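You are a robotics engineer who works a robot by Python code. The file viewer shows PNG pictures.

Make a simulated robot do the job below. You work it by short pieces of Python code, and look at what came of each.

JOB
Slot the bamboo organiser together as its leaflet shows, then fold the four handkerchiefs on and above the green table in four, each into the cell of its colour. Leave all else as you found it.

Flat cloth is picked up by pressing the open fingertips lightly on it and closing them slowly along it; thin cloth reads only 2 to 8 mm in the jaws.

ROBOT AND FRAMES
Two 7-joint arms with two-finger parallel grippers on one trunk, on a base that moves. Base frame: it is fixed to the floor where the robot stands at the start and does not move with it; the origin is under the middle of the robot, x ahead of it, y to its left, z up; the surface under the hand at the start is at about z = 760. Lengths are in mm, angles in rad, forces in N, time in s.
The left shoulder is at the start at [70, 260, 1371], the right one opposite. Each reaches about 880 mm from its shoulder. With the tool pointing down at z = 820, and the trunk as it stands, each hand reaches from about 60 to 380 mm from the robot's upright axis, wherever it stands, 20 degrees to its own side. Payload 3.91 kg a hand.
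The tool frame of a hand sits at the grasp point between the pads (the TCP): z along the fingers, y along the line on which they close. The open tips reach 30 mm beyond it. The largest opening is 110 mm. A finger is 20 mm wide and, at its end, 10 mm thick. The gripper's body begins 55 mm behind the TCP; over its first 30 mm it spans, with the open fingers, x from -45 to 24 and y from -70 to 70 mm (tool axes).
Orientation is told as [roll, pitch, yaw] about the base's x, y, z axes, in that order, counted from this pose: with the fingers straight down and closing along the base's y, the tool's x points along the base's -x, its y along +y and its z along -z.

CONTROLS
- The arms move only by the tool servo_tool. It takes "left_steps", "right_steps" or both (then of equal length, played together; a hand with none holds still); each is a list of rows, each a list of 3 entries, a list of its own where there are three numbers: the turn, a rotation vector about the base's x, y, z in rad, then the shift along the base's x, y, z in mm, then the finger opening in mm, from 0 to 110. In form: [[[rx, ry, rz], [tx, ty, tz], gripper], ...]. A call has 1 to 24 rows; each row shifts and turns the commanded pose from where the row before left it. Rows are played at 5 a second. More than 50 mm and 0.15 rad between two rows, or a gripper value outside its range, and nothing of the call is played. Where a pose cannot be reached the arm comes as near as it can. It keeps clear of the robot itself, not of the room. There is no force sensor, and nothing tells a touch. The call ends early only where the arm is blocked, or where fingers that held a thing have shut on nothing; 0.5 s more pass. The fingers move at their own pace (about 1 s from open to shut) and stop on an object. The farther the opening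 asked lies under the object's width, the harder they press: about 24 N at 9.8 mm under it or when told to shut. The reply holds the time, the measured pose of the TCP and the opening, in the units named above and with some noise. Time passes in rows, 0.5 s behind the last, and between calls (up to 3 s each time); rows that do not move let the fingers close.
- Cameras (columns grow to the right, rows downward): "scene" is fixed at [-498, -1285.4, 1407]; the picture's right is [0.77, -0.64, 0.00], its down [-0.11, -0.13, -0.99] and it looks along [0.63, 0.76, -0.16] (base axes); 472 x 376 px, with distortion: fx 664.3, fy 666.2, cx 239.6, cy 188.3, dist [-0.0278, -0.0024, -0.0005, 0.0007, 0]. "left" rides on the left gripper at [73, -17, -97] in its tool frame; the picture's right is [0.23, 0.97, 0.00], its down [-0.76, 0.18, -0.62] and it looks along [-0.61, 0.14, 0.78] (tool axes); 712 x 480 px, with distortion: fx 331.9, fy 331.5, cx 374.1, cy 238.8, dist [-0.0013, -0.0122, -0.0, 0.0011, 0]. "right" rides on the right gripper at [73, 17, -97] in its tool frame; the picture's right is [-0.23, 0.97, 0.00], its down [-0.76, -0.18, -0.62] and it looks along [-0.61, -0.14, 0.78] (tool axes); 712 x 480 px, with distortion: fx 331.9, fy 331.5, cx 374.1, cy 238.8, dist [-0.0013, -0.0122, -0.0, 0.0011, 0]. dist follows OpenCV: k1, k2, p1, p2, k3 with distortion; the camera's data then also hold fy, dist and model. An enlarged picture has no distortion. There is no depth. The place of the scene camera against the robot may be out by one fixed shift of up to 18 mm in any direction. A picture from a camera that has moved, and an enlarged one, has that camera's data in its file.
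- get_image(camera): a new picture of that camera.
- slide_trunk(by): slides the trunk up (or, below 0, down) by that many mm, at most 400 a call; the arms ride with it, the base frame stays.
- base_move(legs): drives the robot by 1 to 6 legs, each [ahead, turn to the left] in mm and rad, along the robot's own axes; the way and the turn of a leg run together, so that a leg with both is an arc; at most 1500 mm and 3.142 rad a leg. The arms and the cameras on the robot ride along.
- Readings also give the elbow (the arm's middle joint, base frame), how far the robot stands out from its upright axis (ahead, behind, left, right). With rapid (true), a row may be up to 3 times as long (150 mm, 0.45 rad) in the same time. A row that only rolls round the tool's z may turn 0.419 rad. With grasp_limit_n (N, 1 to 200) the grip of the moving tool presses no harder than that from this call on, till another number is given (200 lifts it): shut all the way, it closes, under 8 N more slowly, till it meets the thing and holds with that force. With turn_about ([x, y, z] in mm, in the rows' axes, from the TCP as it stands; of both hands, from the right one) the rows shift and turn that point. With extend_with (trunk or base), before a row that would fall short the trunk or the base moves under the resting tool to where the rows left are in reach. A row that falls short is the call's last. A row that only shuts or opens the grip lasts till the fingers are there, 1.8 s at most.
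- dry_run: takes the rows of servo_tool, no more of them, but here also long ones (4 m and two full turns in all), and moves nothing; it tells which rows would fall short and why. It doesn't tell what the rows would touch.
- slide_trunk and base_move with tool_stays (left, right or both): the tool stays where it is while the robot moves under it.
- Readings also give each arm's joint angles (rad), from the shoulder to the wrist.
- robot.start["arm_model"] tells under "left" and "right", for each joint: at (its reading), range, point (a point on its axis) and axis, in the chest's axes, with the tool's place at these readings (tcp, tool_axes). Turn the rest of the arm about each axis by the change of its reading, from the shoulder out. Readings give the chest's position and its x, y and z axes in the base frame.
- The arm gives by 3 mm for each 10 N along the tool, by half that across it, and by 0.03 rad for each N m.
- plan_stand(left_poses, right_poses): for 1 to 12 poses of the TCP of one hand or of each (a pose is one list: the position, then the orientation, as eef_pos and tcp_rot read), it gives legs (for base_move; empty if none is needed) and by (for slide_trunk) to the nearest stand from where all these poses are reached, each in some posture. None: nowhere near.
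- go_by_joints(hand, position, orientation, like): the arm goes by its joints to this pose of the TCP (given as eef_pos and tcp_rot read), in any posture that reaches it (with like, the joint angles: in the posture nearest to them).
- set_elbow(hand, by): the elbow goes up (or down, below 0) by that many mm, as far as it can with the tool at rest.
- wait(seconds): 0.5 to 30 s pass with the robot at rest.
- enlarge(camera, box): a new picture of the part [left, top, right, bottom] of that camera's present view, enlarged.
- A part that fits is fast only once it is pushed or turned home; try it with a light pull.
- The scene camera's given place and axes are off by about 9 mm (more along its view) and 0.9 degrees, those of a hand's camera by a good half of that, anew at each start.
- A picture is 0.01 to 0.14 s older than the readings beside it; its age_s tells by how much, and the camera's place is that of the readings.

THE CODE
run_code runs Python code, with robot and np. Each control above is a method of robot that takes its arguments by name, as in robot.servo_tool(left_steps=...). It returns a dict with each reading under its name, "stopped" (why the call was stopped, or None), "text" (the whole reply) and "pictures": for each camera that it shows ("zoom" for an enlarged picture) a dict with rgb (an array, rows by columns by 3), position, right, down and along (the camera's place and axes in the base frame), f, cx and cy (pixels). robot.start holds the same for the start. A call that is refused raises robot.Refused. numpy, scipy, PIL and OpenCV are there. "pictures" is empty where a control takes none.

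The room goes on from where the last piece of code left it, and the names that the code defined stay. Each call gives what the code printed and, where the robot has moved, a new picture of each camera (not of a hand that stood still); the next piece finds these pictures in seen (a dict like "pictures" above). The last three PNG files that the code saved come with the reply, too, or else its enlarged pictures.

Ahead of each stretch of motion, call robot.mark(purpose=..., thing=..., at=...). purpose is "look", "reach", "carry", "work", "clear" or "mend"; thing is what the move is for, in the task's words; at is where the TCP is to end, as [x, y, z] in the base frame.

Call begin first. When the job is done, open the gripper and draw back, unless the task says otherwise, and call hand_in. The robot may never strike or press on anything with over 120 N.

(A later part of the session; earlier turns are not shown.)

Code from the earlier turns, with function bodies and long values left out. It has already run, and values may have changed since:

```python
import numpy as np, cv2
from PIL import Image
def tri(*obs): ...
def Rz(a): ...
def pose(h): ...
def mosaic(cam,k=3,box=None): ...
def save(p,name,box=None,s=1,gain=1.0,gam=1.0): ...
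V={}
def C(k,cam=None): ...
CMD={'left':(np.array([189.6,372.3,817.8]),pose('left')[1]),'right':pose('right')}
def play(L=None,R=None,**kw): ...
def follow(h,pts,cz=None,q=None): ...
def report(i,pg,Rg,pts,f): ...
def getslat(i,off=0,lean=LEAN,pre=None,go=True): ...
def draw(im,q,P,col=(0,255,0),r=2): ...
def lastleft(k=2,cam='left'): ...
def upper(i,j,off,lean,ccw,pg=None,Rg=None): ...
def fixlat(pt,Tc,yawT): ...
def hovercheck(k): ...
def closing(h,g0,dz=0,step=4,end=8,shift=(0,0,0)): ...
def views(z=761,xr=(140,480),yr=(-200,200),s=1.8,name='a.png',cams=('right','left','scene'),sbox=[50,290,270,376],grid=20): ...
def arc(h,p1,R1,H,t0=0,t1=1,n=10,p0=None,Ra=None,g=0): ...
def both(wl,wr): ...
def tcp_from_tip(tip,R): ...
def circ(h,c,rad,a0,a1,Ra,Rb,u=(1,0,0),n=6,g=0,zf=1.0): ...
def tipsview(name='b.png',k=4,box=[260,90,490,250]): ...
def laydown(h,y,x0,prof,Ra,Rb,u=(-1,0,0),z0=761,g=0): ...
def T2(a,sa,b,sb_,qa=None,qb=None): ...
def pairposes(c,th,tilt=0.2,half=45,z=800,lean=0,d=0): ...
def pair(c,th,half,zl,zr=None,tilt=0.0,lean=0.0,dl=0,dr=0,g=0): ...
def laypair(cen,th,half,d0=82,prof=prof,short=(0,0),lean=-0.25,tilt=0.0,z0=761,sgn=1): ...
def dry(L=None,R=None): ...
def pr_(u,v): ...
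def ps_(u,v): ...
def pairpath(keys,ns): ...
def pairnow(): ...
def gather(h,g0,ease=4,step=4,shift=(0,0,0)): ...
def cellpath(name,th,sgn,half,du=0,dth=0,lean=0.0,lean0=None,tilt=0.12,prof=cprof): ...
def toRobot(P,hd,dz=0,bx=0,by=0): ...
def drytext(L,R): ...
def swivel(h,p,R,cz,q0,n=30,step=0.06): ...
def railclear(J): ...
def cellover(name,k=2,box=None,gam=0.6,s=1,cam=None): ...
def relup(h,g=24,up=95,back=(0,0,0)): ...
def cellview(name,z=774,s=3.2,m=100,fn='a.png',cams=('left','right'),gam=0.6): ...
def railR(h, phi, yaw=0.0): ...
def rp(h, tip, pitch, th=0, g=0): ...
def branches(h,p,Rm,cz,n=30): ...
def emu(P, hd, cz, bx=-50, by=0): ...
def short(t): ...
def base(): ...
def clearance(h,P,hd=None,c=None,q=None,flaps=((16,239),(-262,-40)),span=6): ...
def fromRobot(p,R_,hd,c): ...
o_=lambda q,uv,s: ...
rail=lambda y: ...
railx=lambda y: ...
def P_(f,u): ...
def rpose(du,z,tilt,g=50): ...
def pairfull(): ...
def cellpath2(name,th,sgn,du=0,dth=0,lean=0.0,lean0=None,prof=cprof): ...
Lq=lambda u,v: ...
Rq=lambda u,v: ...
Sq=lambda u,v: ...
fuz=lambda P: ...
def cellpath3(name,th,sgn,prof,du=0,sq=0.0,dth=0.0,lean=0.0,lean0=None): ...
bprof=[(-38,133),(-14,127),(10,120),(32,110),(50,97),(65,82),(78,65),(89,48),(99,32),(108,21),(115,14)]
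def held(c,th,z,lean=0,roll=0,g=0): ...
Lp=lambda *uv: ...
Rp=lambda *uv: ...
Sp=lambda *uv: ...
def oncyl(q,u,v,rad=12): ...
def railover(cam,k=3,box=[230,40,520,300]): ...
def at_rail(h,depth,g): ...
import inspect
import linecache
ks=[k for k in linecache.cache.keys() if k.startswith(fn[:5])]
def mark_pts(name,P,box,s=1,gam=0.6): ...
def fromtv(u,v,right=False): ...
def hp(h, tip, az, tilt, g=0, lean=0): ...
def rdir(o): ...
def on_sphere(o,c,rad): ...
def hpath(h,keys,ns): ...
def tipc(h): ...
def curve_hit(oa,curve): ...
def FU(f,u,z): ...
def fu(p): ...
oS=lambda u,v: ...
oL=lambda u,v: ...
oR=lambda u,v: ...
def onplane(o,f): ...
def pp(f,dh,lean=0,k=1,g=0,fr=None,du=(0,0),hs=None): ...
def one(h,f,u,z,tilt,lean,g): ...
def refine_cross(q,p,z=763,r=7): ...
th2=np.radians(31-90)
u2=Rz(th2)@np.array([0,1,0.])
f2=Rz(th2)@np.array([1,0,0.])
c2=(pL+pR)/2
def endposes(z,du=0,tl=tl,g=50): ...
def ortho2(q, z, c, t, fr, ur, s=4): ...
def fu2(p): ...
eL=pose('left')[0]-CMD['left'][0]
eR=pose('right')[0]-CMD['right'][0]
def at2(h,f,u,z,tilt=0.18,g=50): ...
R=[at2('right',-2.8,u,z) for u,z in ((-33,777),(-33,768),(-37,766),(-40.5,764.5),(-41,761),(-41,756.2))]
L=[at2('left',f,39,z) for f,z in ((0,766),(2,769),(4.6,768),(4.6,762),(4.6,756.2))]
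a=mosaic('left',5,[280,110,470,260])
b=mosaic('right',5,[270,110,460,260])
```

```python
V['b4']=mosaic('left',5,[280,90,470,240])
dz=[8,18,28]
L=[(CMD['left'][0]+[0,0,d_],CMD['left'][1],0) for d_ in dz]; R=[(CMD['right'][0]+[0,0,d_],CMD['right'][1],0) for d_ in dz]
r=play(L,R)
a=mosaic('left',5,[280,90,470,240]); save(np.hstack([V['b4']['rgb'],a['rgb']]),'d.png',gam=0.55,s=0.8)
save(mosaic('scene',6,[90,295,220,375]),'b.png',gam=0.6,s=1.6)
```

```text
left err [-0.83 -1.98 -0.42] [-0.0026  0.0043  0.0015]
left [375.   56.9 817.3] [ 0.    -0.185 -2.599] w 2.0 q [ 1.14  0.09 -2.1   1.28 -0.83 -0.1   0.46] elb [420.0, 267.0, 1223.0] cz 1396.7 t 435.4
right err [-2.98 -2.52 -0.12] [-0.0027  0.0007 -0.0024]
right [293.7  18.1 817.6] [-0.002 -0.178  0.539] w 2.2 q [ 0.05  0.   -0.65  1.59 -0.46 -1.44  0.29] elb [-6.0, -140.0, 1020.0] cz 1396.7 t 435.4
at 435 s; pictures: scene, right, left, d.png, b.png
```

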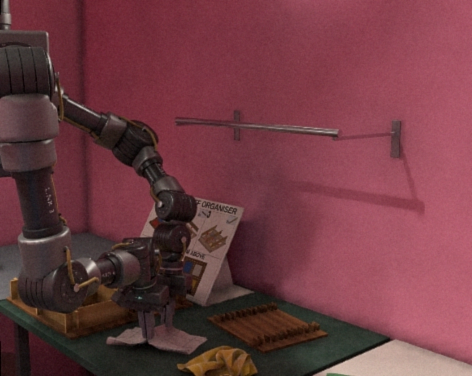

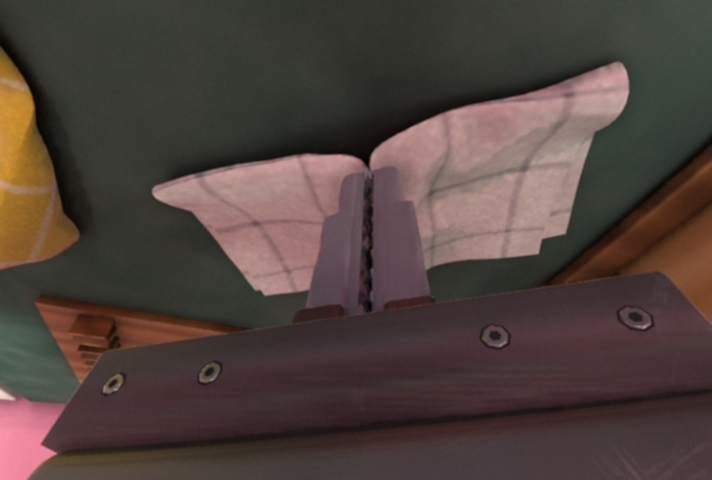

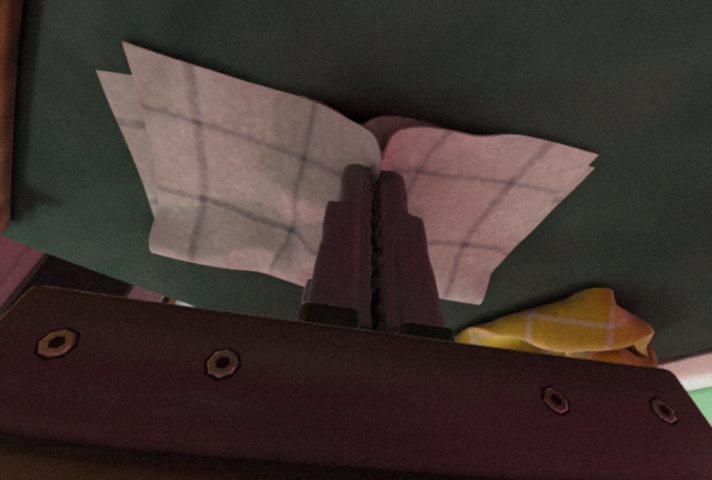

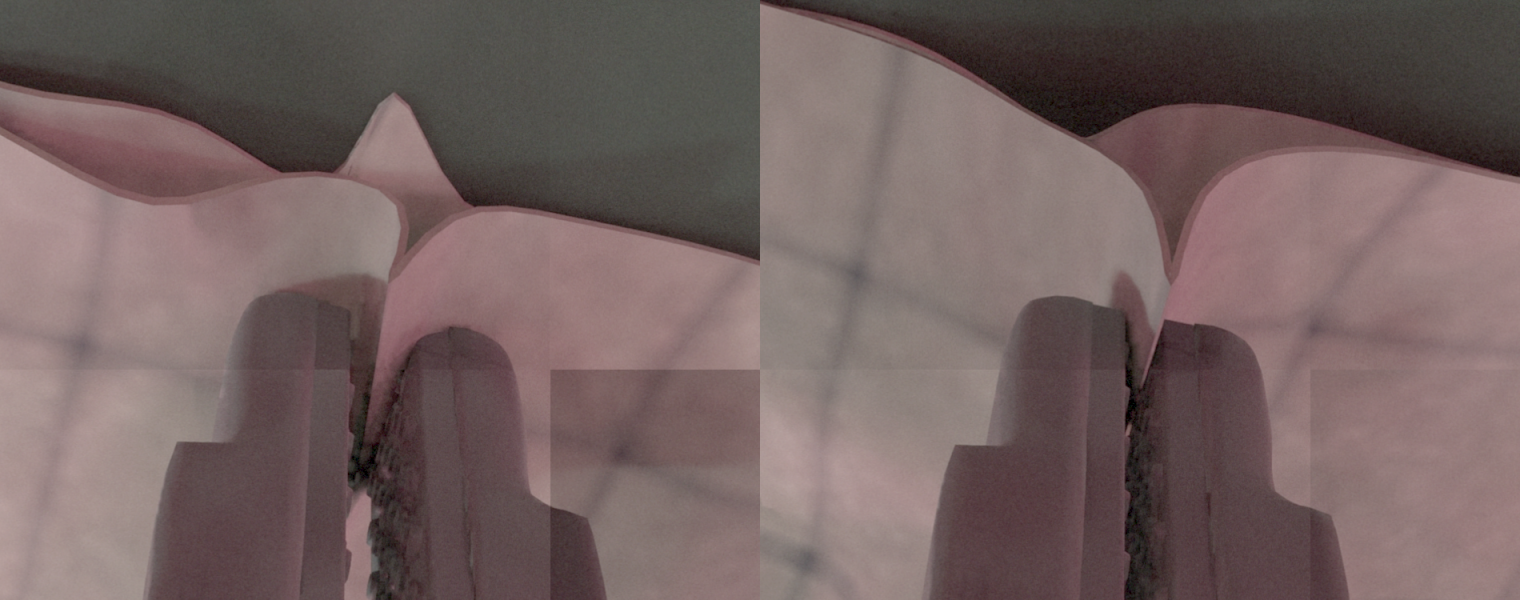

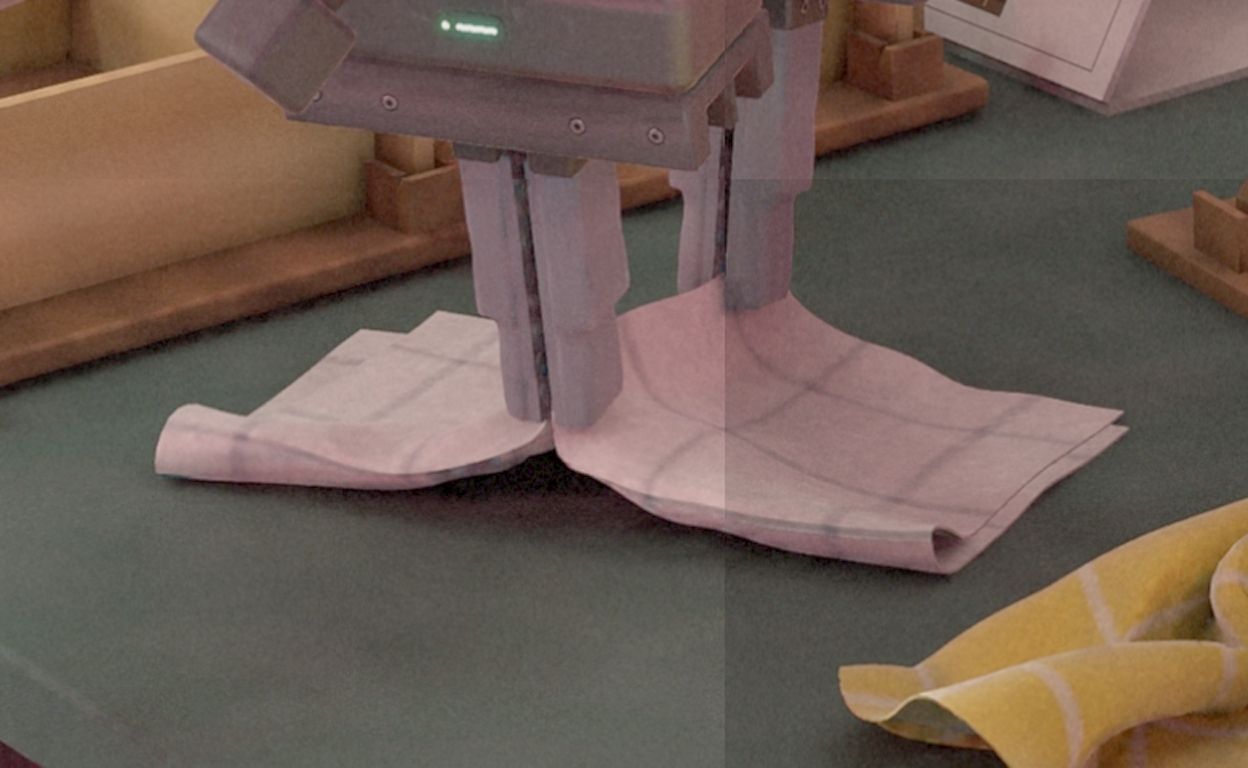

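```python
pR0=CMD['right'][0].copy(); RR0=CMD['right'][1]
for tl in (0.1,0.12,0.14,0.18):
    L=[at2('left',4,39.5,z,ti,g) for z,ti,g in ((783,0.17,14),(781,0.15,28),(777,tl,40),(769,tl,42),(762,tl,42),(755.5,tl,42))]
    R=[(pR0-[0,0,d_],RR0,0) for d_ in (4,9,14,19,22,22)]
    t=short(drytext(L,R)); print(tl,t)
    if t=='OK': break
robot.mark(purpose='mend',thing='white handkerchief',at=[float(x) for x in L[-1][0]]); r=play(L,R)
V['tl']=mosaic('left',3,[0,0,712,330]); save(V['tl'],'a.png',gam=0.55,s=0.7)
save(mosaic('scene',6,[90,295,220,375]),'b.png',gam=0.6,s=1.6)
```

```text
0.1 OK
left err [-0.81 -2.73  7.15] [ 0.001  -0.0017  0.0015]
left [373.1  55.7 792.5] [ 0.    -0.098 -2.599] w 41.9 q [ 1.09  0.03 -2.13  1.2  -0.83 -0.17  0.46] elb [405.0, 248.0, 1207.0] cz 1396.8 t 437.6
right err [-2.88 -3.02 -0.12] [-0.0017 -0.001  -0.0004]
right [293.8  17.6 795.6] [-0.002 -0.18   0.541] w 2.2 q [ 0.08  0.02 -0.7   1.51 -0.43 -1.35  0.31] elb [2.0, -149.0, 1021.0] cz 1396.8 t 437.6
at 438 s; pictures: scene, right, left, a.png, b.png
```

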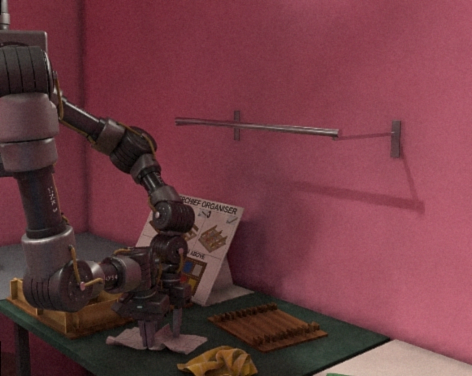

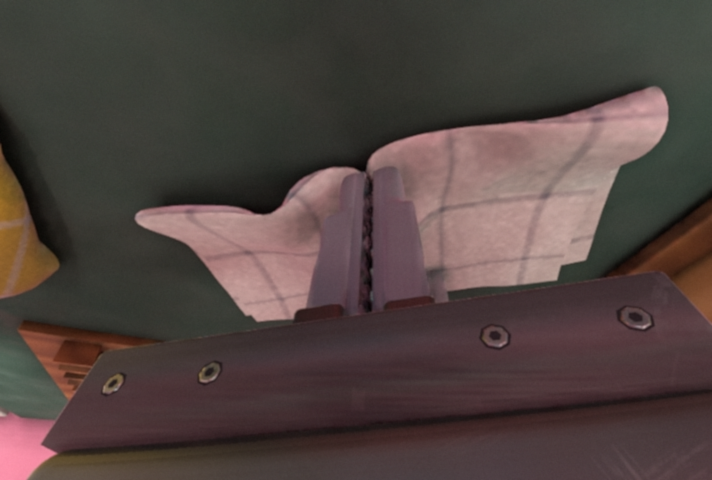

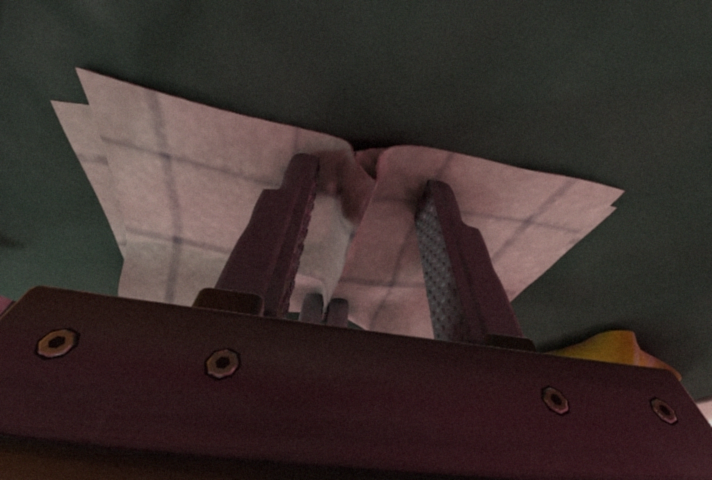

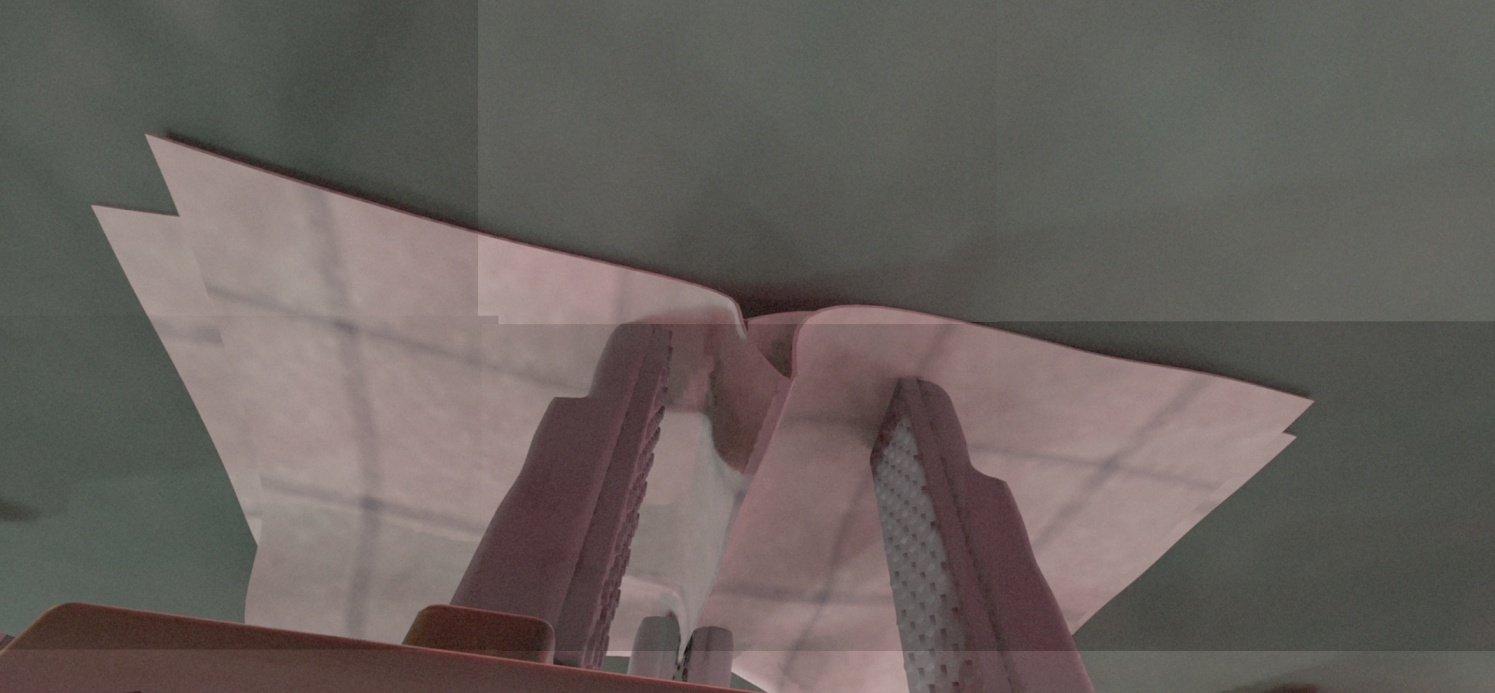

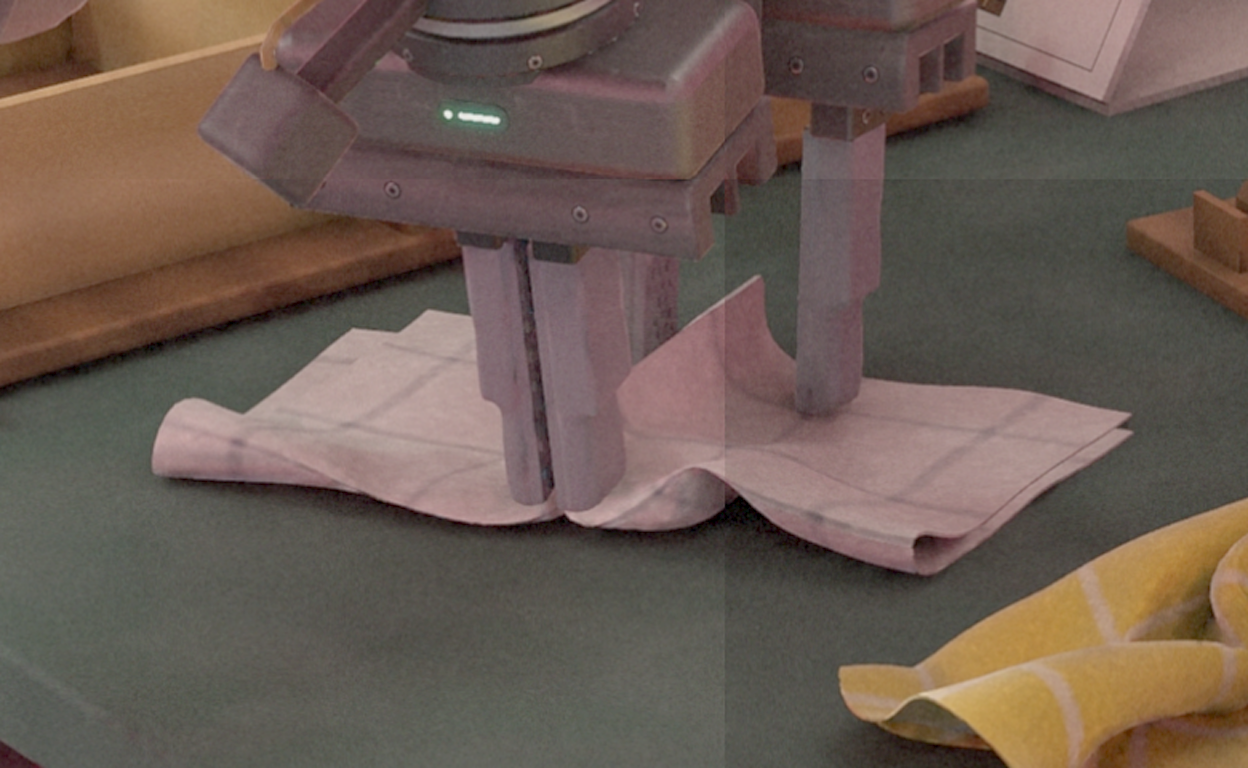

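```python
r=play(gather('left',42),None)
a=mosaic('left',5,[280,90,470,240]); save(a['rgb'],'d.png',gam=0.55)
save(mosaic('scene',6,[90,295,220,375]),'b.png',gam=0.6,s=1.6)
```

```text
left err [-0.61 -2.53  3.35] [-0.0032  0.0015 -0.0013]
left [373.3  55.9 792.7] [ 0.002 -0.103 -2.602] w 4.9 q [ 1.1   0.03 -2.15  1.21 -0.82 -0.16  0.47] elb [407.0, 249.0, 1209.0] cz 1395.8 t 439.9
at 440 s; pictures: scene, left, d.png, b.png
```

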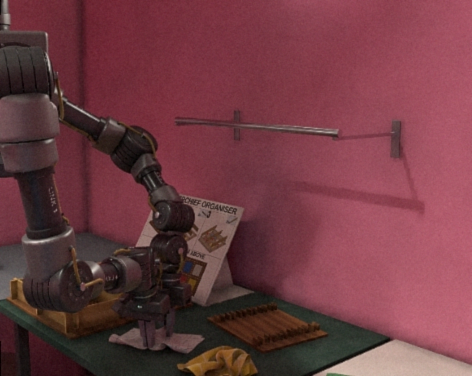

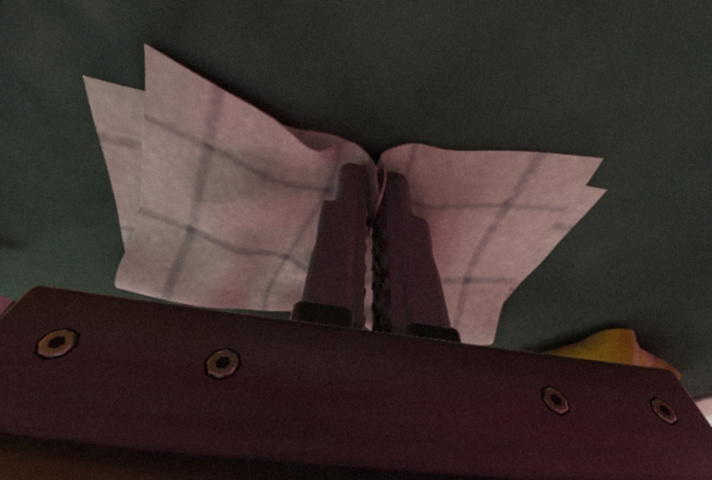

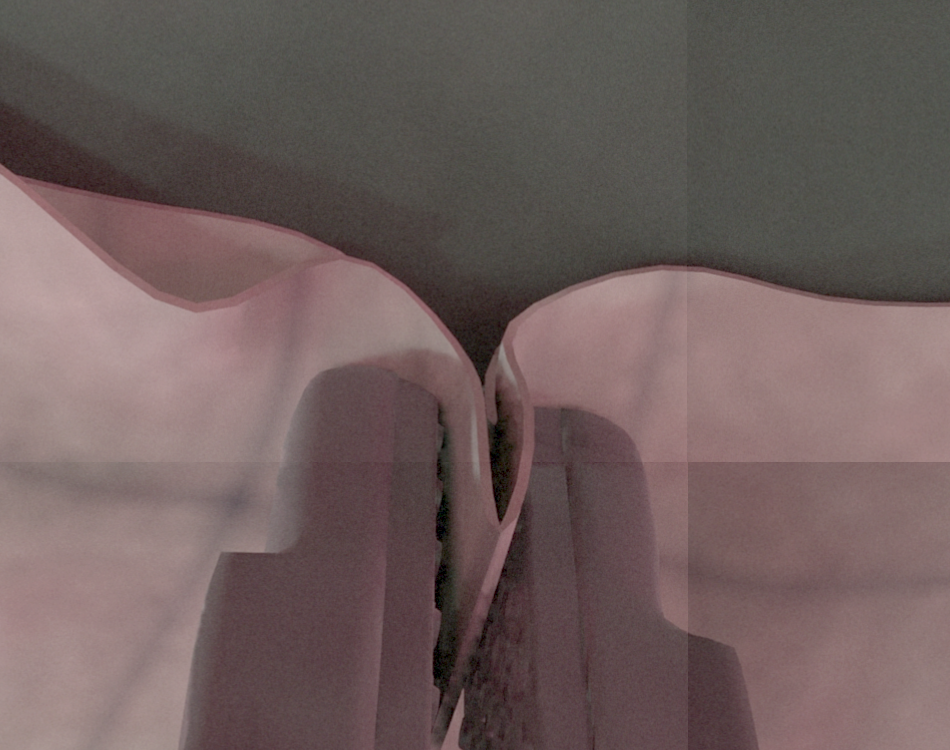

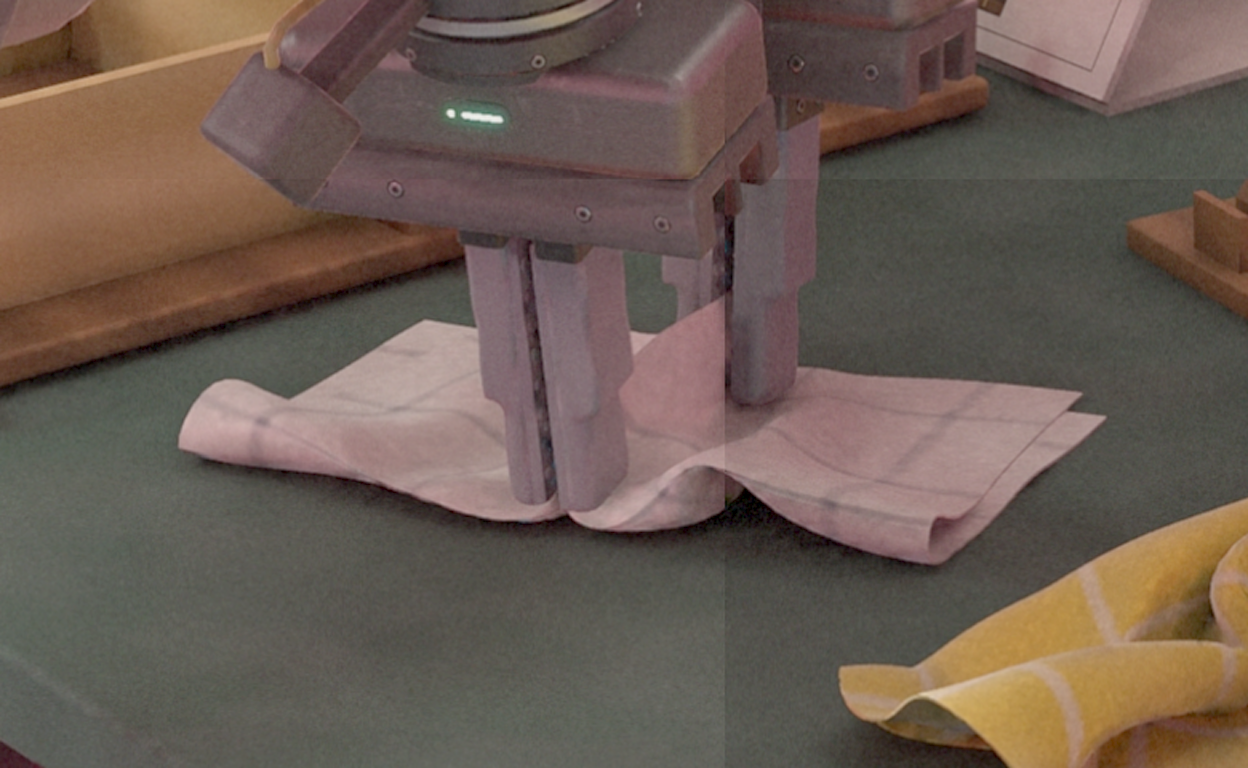

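```python
pL0=CMD['left'][0].copy(); pR0=CMD['right'][0].copy()
L=[(pL0+[0,0,d_],CMD['left'][1],0) for d_ in (8,20,34)]; R=[(pR0+[0,0,d_],CMD['right'][1],0) for d_ in (6,18,34)]
robot.mark(purpose='work',thing='white handkerchief',at=[float(x) for x in L[-1][0]+[0,0,105]]); r=play(L,R)
a=mosaic('left',5,[280,70,470,240]); save(a['rgb'],'d.png',gam=0.5)
save(mosaic('scene',6,[90,295,220,375]),'b.png',gam=0.6,s=1.6)
```

```text
left err [-0.71 -1.83 -0.75] [-0.0033  0.0015  0.0007]
left [373.2  56.6 822.6] [ 0.002 -0.103 -2.6  ] w 2.8 q [ 1.15  0.07 -2.11  1.33 -0.88 -0.19  0.53] elb [420.1, 257.0, 1228.0] cz 1396.0 t 441.9
right err [-2.68 -2.92 -0.12] [-0.0027  0.0007 -0.0024]
right [294.   17.7 829.6] [-0.002 -0.178  0.539] w 2.2 q [ 0.03 -0.02 -0.62  1.63 -0.48 -1.48  0.28] elb [-9.0, -133.0, 1019.0] cz 1396.0 t 441.9
at 442 s; pictures: scene, right, left, d.png, b.png
```

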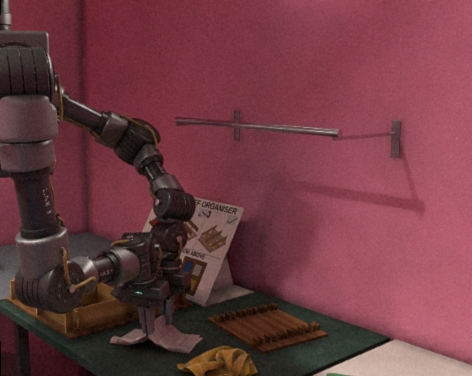

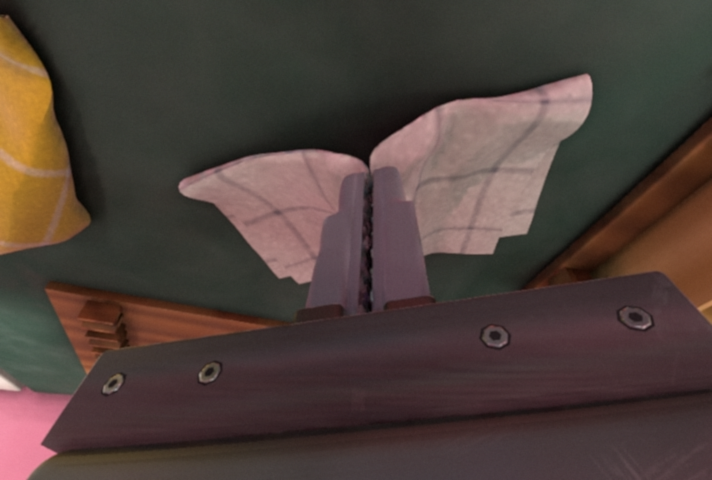

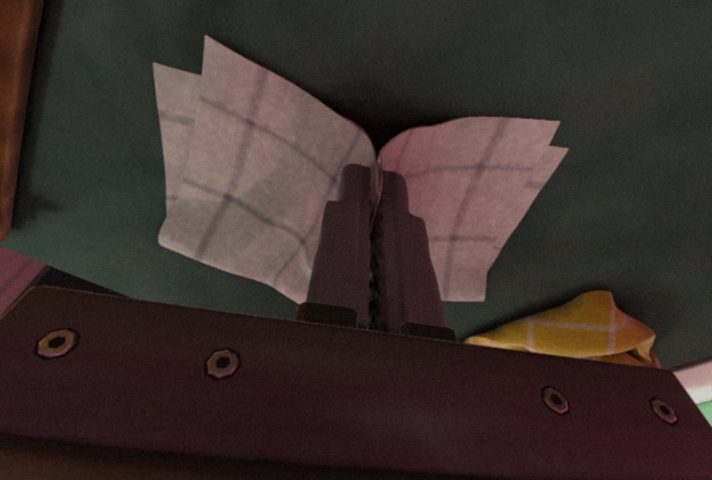

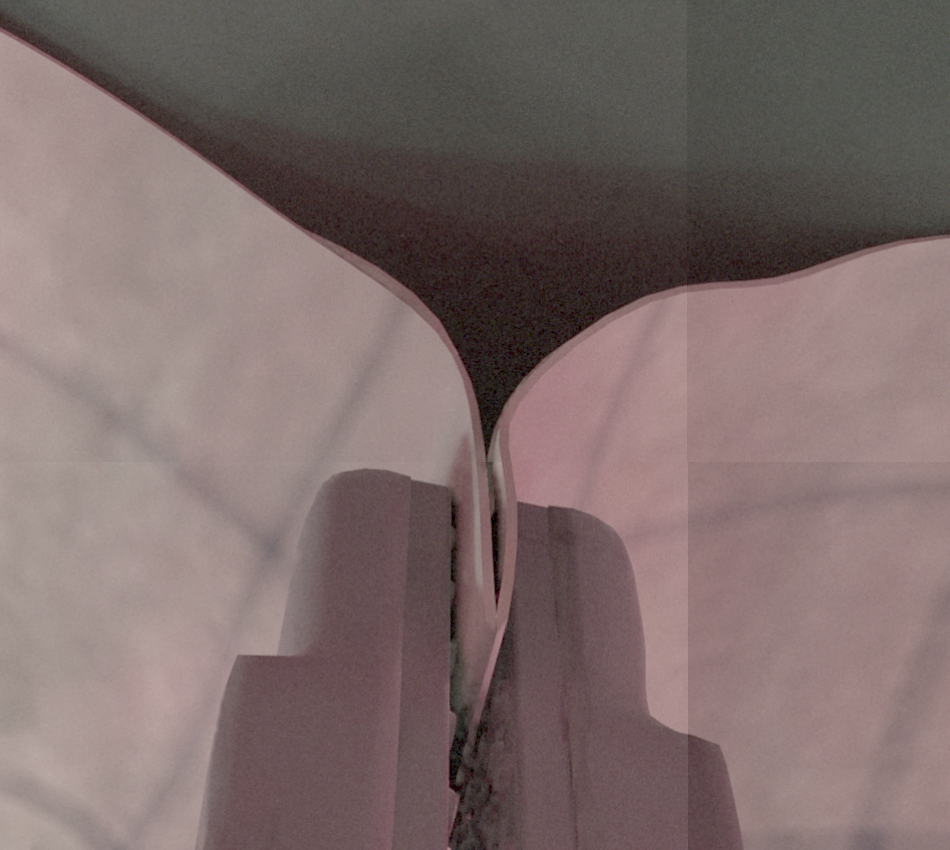

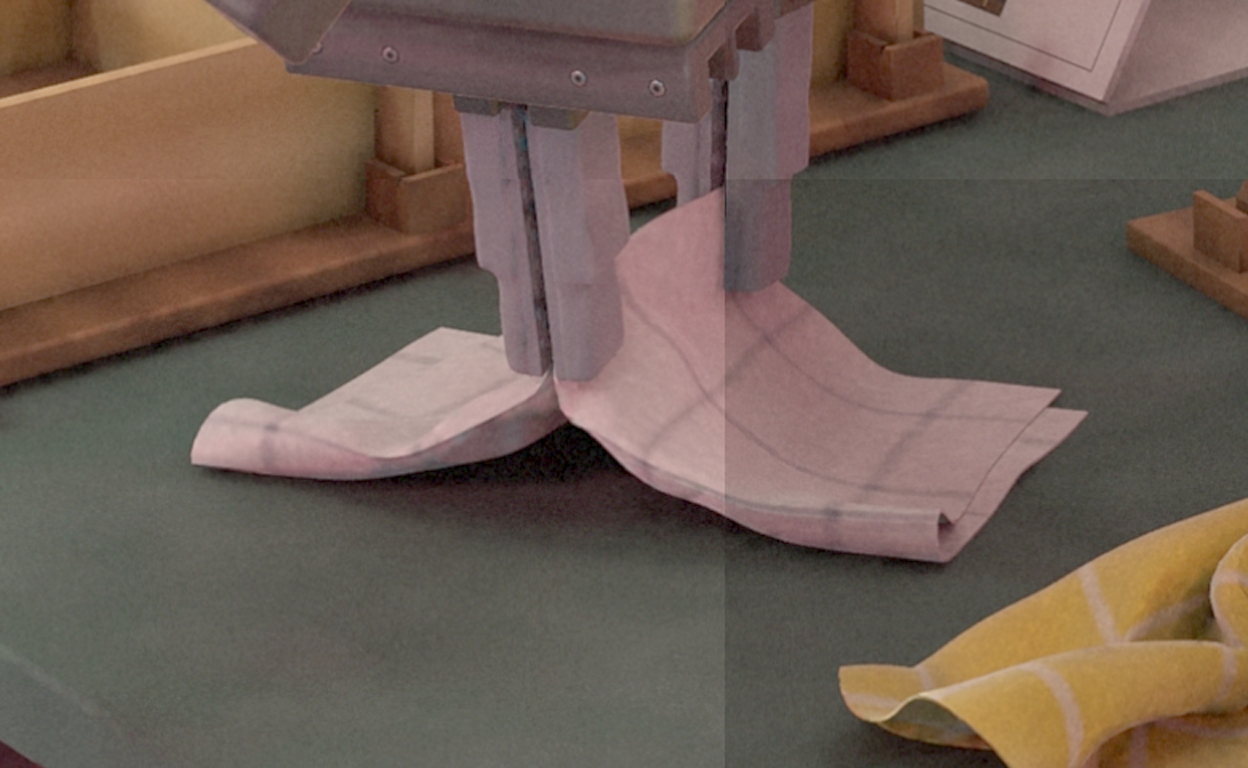

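```python
pL0=CMD['left'][0].copy(); pR0=CMD['right'][0].copy(); dz=[20,45,70,95,115]
L=[(pL0+[0,0,d_],CMD['left'][1],0) for d_ in dz]; R=[(pR0+[0,0,d_+min(d_,45)*0.1],CMD['right'][1],0) for d_ in dz]
print(drytext(L,R)[:300]); dry(L,R); r=play(L,R)
V['s']=mosaic('scene',6,[110,260,220,375]); save(V['s'],'b.png',gam=0.6,s=1.5); tipsview('a.png',3,[200,20,560,300])
```

```text
every row is in reach
left err [-0.81 -1.73 -0.55] [-0.0009  0.0053  0.0013]
left [373.1  56.7 937.8] [-0.002 -0.105 -2.599] w 2.8 q [ 1.37  0.13 -2.02  1.67 -1.04 -0.16  0.77] elb [453.0, 272.0, 1308.0] cz 1396.0 t 445.6
right err [-3.08 -2.72 -0.12] [-0.0032 -0.0042 -0.003 ]
right [293.6  17.9 949.1] [-0.005 -0.182  0.539] w 2.2 q [ 1.25  0.04 -1.92  1.92 -1.24 -0.58  2.58] elb [294.0, -232.0, 1268.0] cz 1396.0 t 445.6
at 447 s; pictures: scene, right, left, b.png, a.png
```

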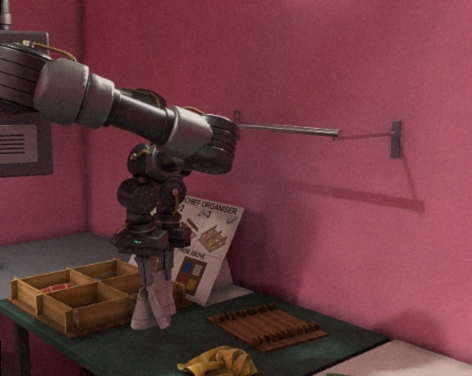

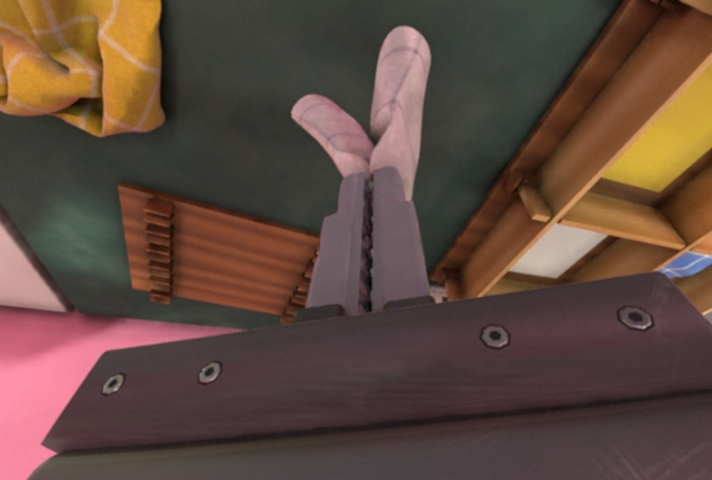

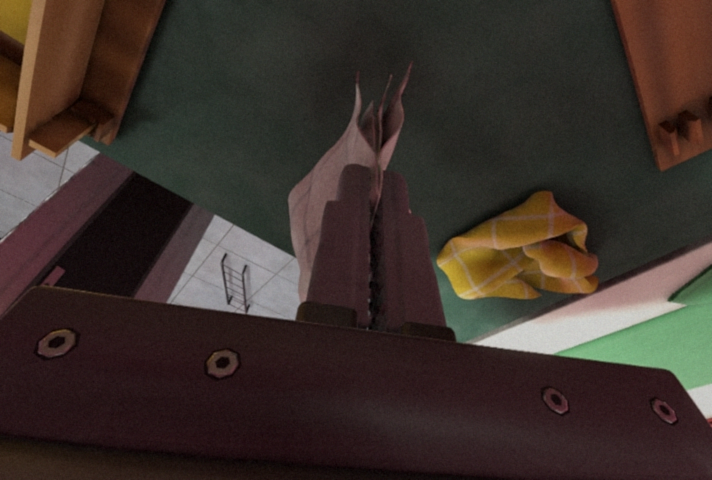

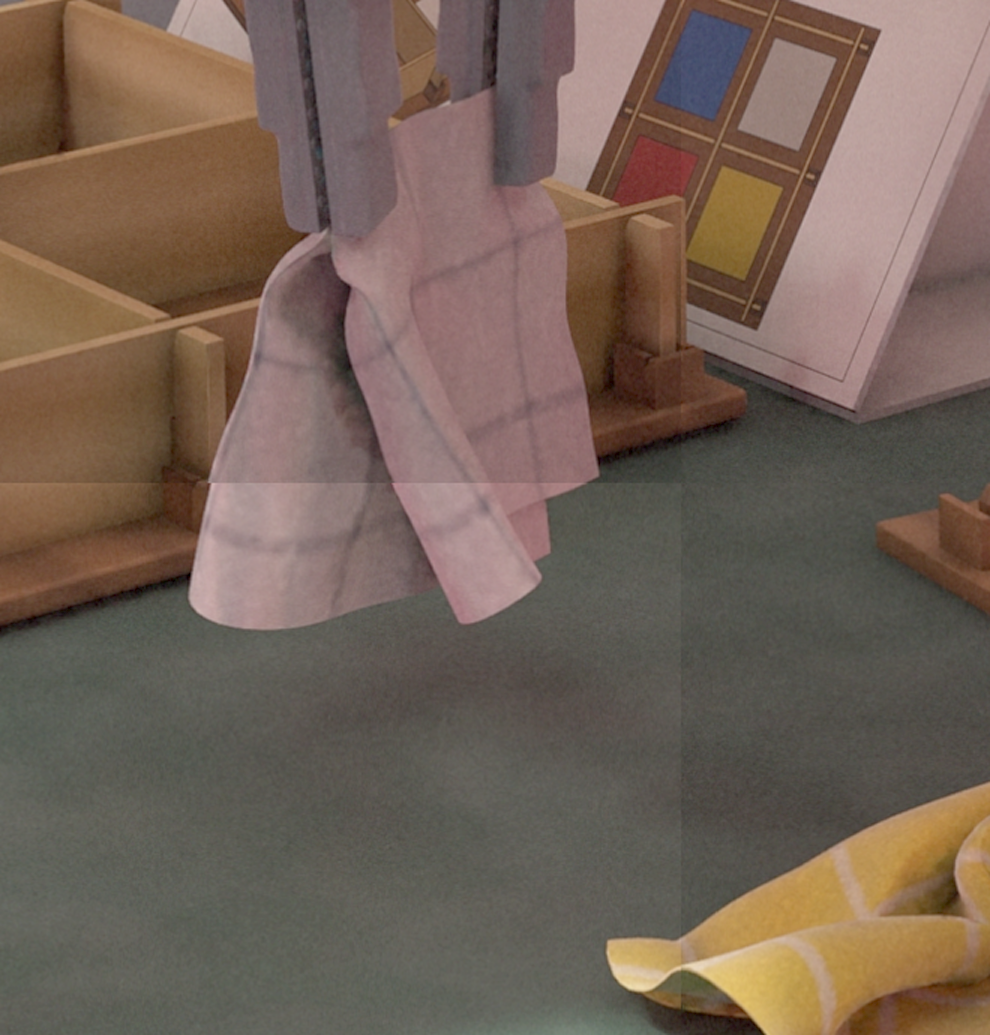

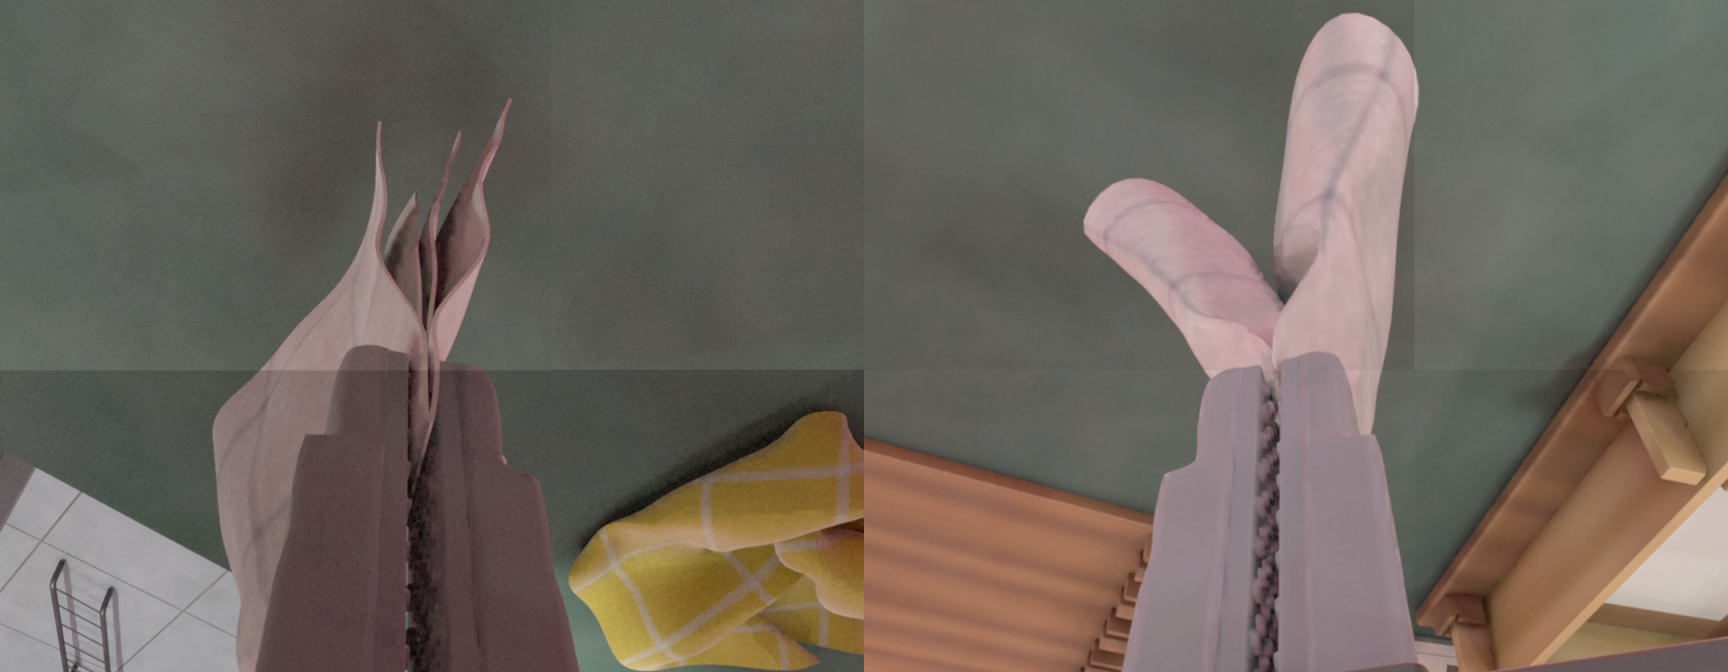

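```python
qS=C('s'); V['l']=mosaic('left',3,[200,20,560,300]); V['r']=mosaic('right',3,[200,20,560,300]); qL,qR=C('l'),C('r')
oS=lambda u,v:(qS,u/1.5,v/1.5); oL=lambda u,v:(qL,u/0.8,v/0.8); oR=lambda u,v:(qR,(u-864)/0.8,v/0.8)
c0,t0,h0,zl,zr=pairnow(); print(c0,np.degrees(t0),h0,zl,zr); F=Rz(t0)
loc=lambda p:np.round(F.T@(np.array(p)-[c0[0],c0[1],zl]),1)
for nm,o in dict(outer=(oS(600,476),oL(511,99)),inner=(oS(550,553),oL(460,131)),lobeN=(oS(467,624),oR(1135,180)),lobeN2=(oS(541,577),oR(1085,220)),lobeF=(oS(215,620),oR(1360,14)),lobeF2=(oS(190,595),oR(1410,60))).items():
    x=tri(*o); print(nm,loc(x[0]),x[1])
HOLD=pairfull(); print(HOLD); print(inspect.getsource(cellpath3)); print(bprof)
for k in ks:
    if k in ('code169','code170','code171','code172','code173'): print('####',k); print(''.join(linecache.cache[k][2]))
```

```text
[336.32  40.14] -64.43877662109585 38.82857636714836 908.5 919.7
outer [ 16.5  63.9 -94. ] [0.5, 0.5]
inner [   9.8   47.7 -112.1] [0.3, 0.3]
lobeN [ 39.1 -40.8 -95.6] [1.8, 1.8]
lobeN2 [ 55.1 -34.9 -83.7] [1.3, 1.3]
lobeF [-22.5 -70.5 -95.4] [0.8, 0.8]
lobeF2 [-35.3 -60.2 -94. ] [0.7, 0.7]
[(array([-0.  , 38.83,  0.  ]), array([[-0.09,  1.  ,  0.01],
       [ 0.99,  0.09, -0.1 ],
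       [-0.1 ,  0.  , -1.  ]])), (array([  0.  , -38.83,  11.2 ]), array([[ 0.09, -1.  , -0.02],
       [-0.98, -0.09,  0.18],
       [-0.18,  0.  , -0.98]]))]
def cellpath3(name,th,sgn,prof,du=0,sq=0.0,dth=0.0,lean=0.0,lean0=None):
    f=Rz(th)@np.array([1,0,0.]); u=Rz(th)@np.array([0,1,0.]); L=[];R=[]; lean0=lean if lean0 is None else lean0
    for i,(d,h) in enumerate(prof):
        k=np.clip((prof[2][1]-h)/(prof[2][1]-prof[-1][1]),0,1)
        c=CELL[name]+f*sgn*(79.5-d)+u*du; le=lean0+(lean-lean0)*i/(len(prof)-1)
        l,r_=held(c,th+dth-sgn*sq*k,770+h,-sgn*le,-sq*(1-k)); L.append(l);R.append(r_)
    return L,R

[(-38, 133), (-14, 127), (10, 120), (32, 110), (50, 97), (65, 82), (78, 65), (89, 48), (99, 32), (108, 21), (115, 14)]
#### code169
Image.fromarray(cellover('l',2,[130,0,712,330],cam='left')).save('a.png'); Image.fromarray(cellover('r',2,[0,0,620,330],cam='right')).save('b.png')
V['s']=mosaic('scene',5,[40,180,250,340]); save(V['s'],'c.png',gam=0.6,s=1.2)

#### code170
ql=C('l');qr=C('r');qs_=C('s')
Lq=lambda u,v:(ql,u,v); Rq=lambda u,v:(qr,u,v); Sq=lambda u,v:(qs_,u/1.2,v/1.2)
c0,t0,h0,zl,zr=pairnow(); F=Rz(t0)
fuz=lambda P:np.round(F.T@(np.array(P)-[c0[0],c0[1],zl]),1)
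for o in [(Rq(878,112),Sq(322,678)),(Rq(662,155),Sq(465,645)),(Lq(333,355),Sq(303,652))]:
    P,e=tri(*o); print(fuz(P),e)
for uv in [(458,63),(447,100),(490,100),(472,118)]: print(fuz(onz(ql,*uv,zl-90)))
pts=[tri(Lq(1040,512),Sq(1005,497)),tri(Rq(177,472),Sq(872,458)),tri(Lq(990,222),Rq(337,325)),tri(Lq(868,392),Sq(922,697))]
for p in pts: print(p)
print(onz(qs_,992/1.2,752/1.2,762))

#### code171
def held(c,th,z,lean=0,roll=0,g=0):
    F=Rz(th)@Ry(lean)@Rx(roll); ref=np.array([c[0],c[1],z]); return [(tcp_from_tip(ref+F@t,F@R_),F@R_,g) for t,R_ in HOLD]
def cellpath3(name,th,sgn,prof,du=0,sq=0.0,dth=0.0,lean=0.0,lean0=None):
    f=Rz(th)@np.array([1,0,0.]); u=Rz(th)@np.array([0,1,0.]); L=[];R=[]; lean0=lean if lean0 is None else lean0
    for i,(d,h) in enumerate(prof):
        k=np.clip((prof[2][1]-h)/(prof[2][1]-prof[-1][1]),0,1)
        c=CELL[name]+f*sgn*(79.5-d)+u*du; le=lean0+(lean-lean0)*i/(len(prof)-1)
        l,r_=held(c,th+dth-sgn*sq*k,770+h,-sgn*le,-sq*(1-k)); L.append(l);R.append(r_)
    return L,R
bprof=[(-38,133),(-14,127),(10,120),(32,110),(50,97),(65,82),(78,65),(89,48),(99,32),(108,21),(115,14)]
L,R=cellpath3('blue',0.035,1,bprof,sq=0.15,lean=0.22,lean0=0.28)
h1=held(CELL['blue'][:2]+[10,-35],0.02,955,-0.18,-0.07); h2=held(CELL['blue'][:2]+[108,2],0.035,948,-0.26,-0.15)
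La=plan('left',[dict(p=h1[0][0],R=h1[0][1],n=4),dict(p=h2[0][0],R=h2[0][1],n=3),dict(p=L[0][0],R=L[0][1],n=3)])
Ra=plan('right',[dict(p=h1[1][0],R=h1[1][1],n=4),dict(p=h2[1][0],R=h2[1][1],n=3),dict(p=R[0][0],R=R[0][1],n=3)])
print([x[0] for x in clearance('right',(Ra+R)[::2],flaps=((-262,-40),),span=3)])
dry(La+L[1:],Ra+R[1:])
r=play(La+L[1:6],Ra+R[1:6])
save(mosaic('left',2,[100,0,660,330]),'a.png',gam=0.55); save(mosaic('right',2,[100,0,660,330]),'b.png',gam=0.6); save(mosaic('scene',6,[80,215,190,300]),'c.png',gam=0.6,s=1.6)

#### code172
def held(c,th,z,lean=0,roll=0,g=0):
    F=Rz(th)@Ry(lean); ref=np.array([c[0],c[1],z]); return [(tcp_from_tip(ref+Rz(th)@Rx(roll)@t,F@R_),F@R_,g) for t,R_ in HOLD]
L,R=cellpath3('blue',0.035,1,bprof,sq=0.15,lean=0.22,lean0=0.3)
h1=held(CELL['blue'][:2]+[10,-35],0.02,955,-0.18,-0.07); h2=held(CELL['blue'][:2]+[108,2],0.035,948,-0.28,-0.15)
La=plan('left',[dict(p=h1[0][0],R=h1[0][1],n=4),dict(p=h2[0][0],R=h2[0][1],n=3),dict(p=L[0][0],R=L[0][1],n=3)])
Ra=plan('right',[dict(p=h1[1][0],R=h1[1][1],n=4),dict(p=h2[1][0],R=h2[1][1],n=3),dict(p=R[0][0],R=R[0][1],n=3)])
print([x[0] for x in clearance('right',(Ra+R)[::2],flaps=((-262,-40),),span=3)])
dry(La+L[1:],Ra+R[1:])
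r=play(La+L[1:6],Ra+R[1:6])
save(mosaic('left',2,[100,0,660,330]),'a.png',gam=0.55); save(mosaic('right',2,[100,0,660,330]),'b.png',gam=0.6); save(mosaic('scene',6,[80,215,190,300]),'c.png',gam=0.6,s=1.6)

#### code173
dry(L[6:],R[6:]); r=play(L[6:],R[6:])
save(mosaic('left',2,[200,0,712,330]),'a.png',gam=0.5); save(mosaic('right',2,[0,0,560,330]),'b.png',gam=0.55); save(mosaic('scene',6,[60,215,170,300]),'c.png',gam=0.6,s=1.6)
at 447 s; pictures: 2720_zoom.png, 2721_zoom.png, 2722_zoom.png
```

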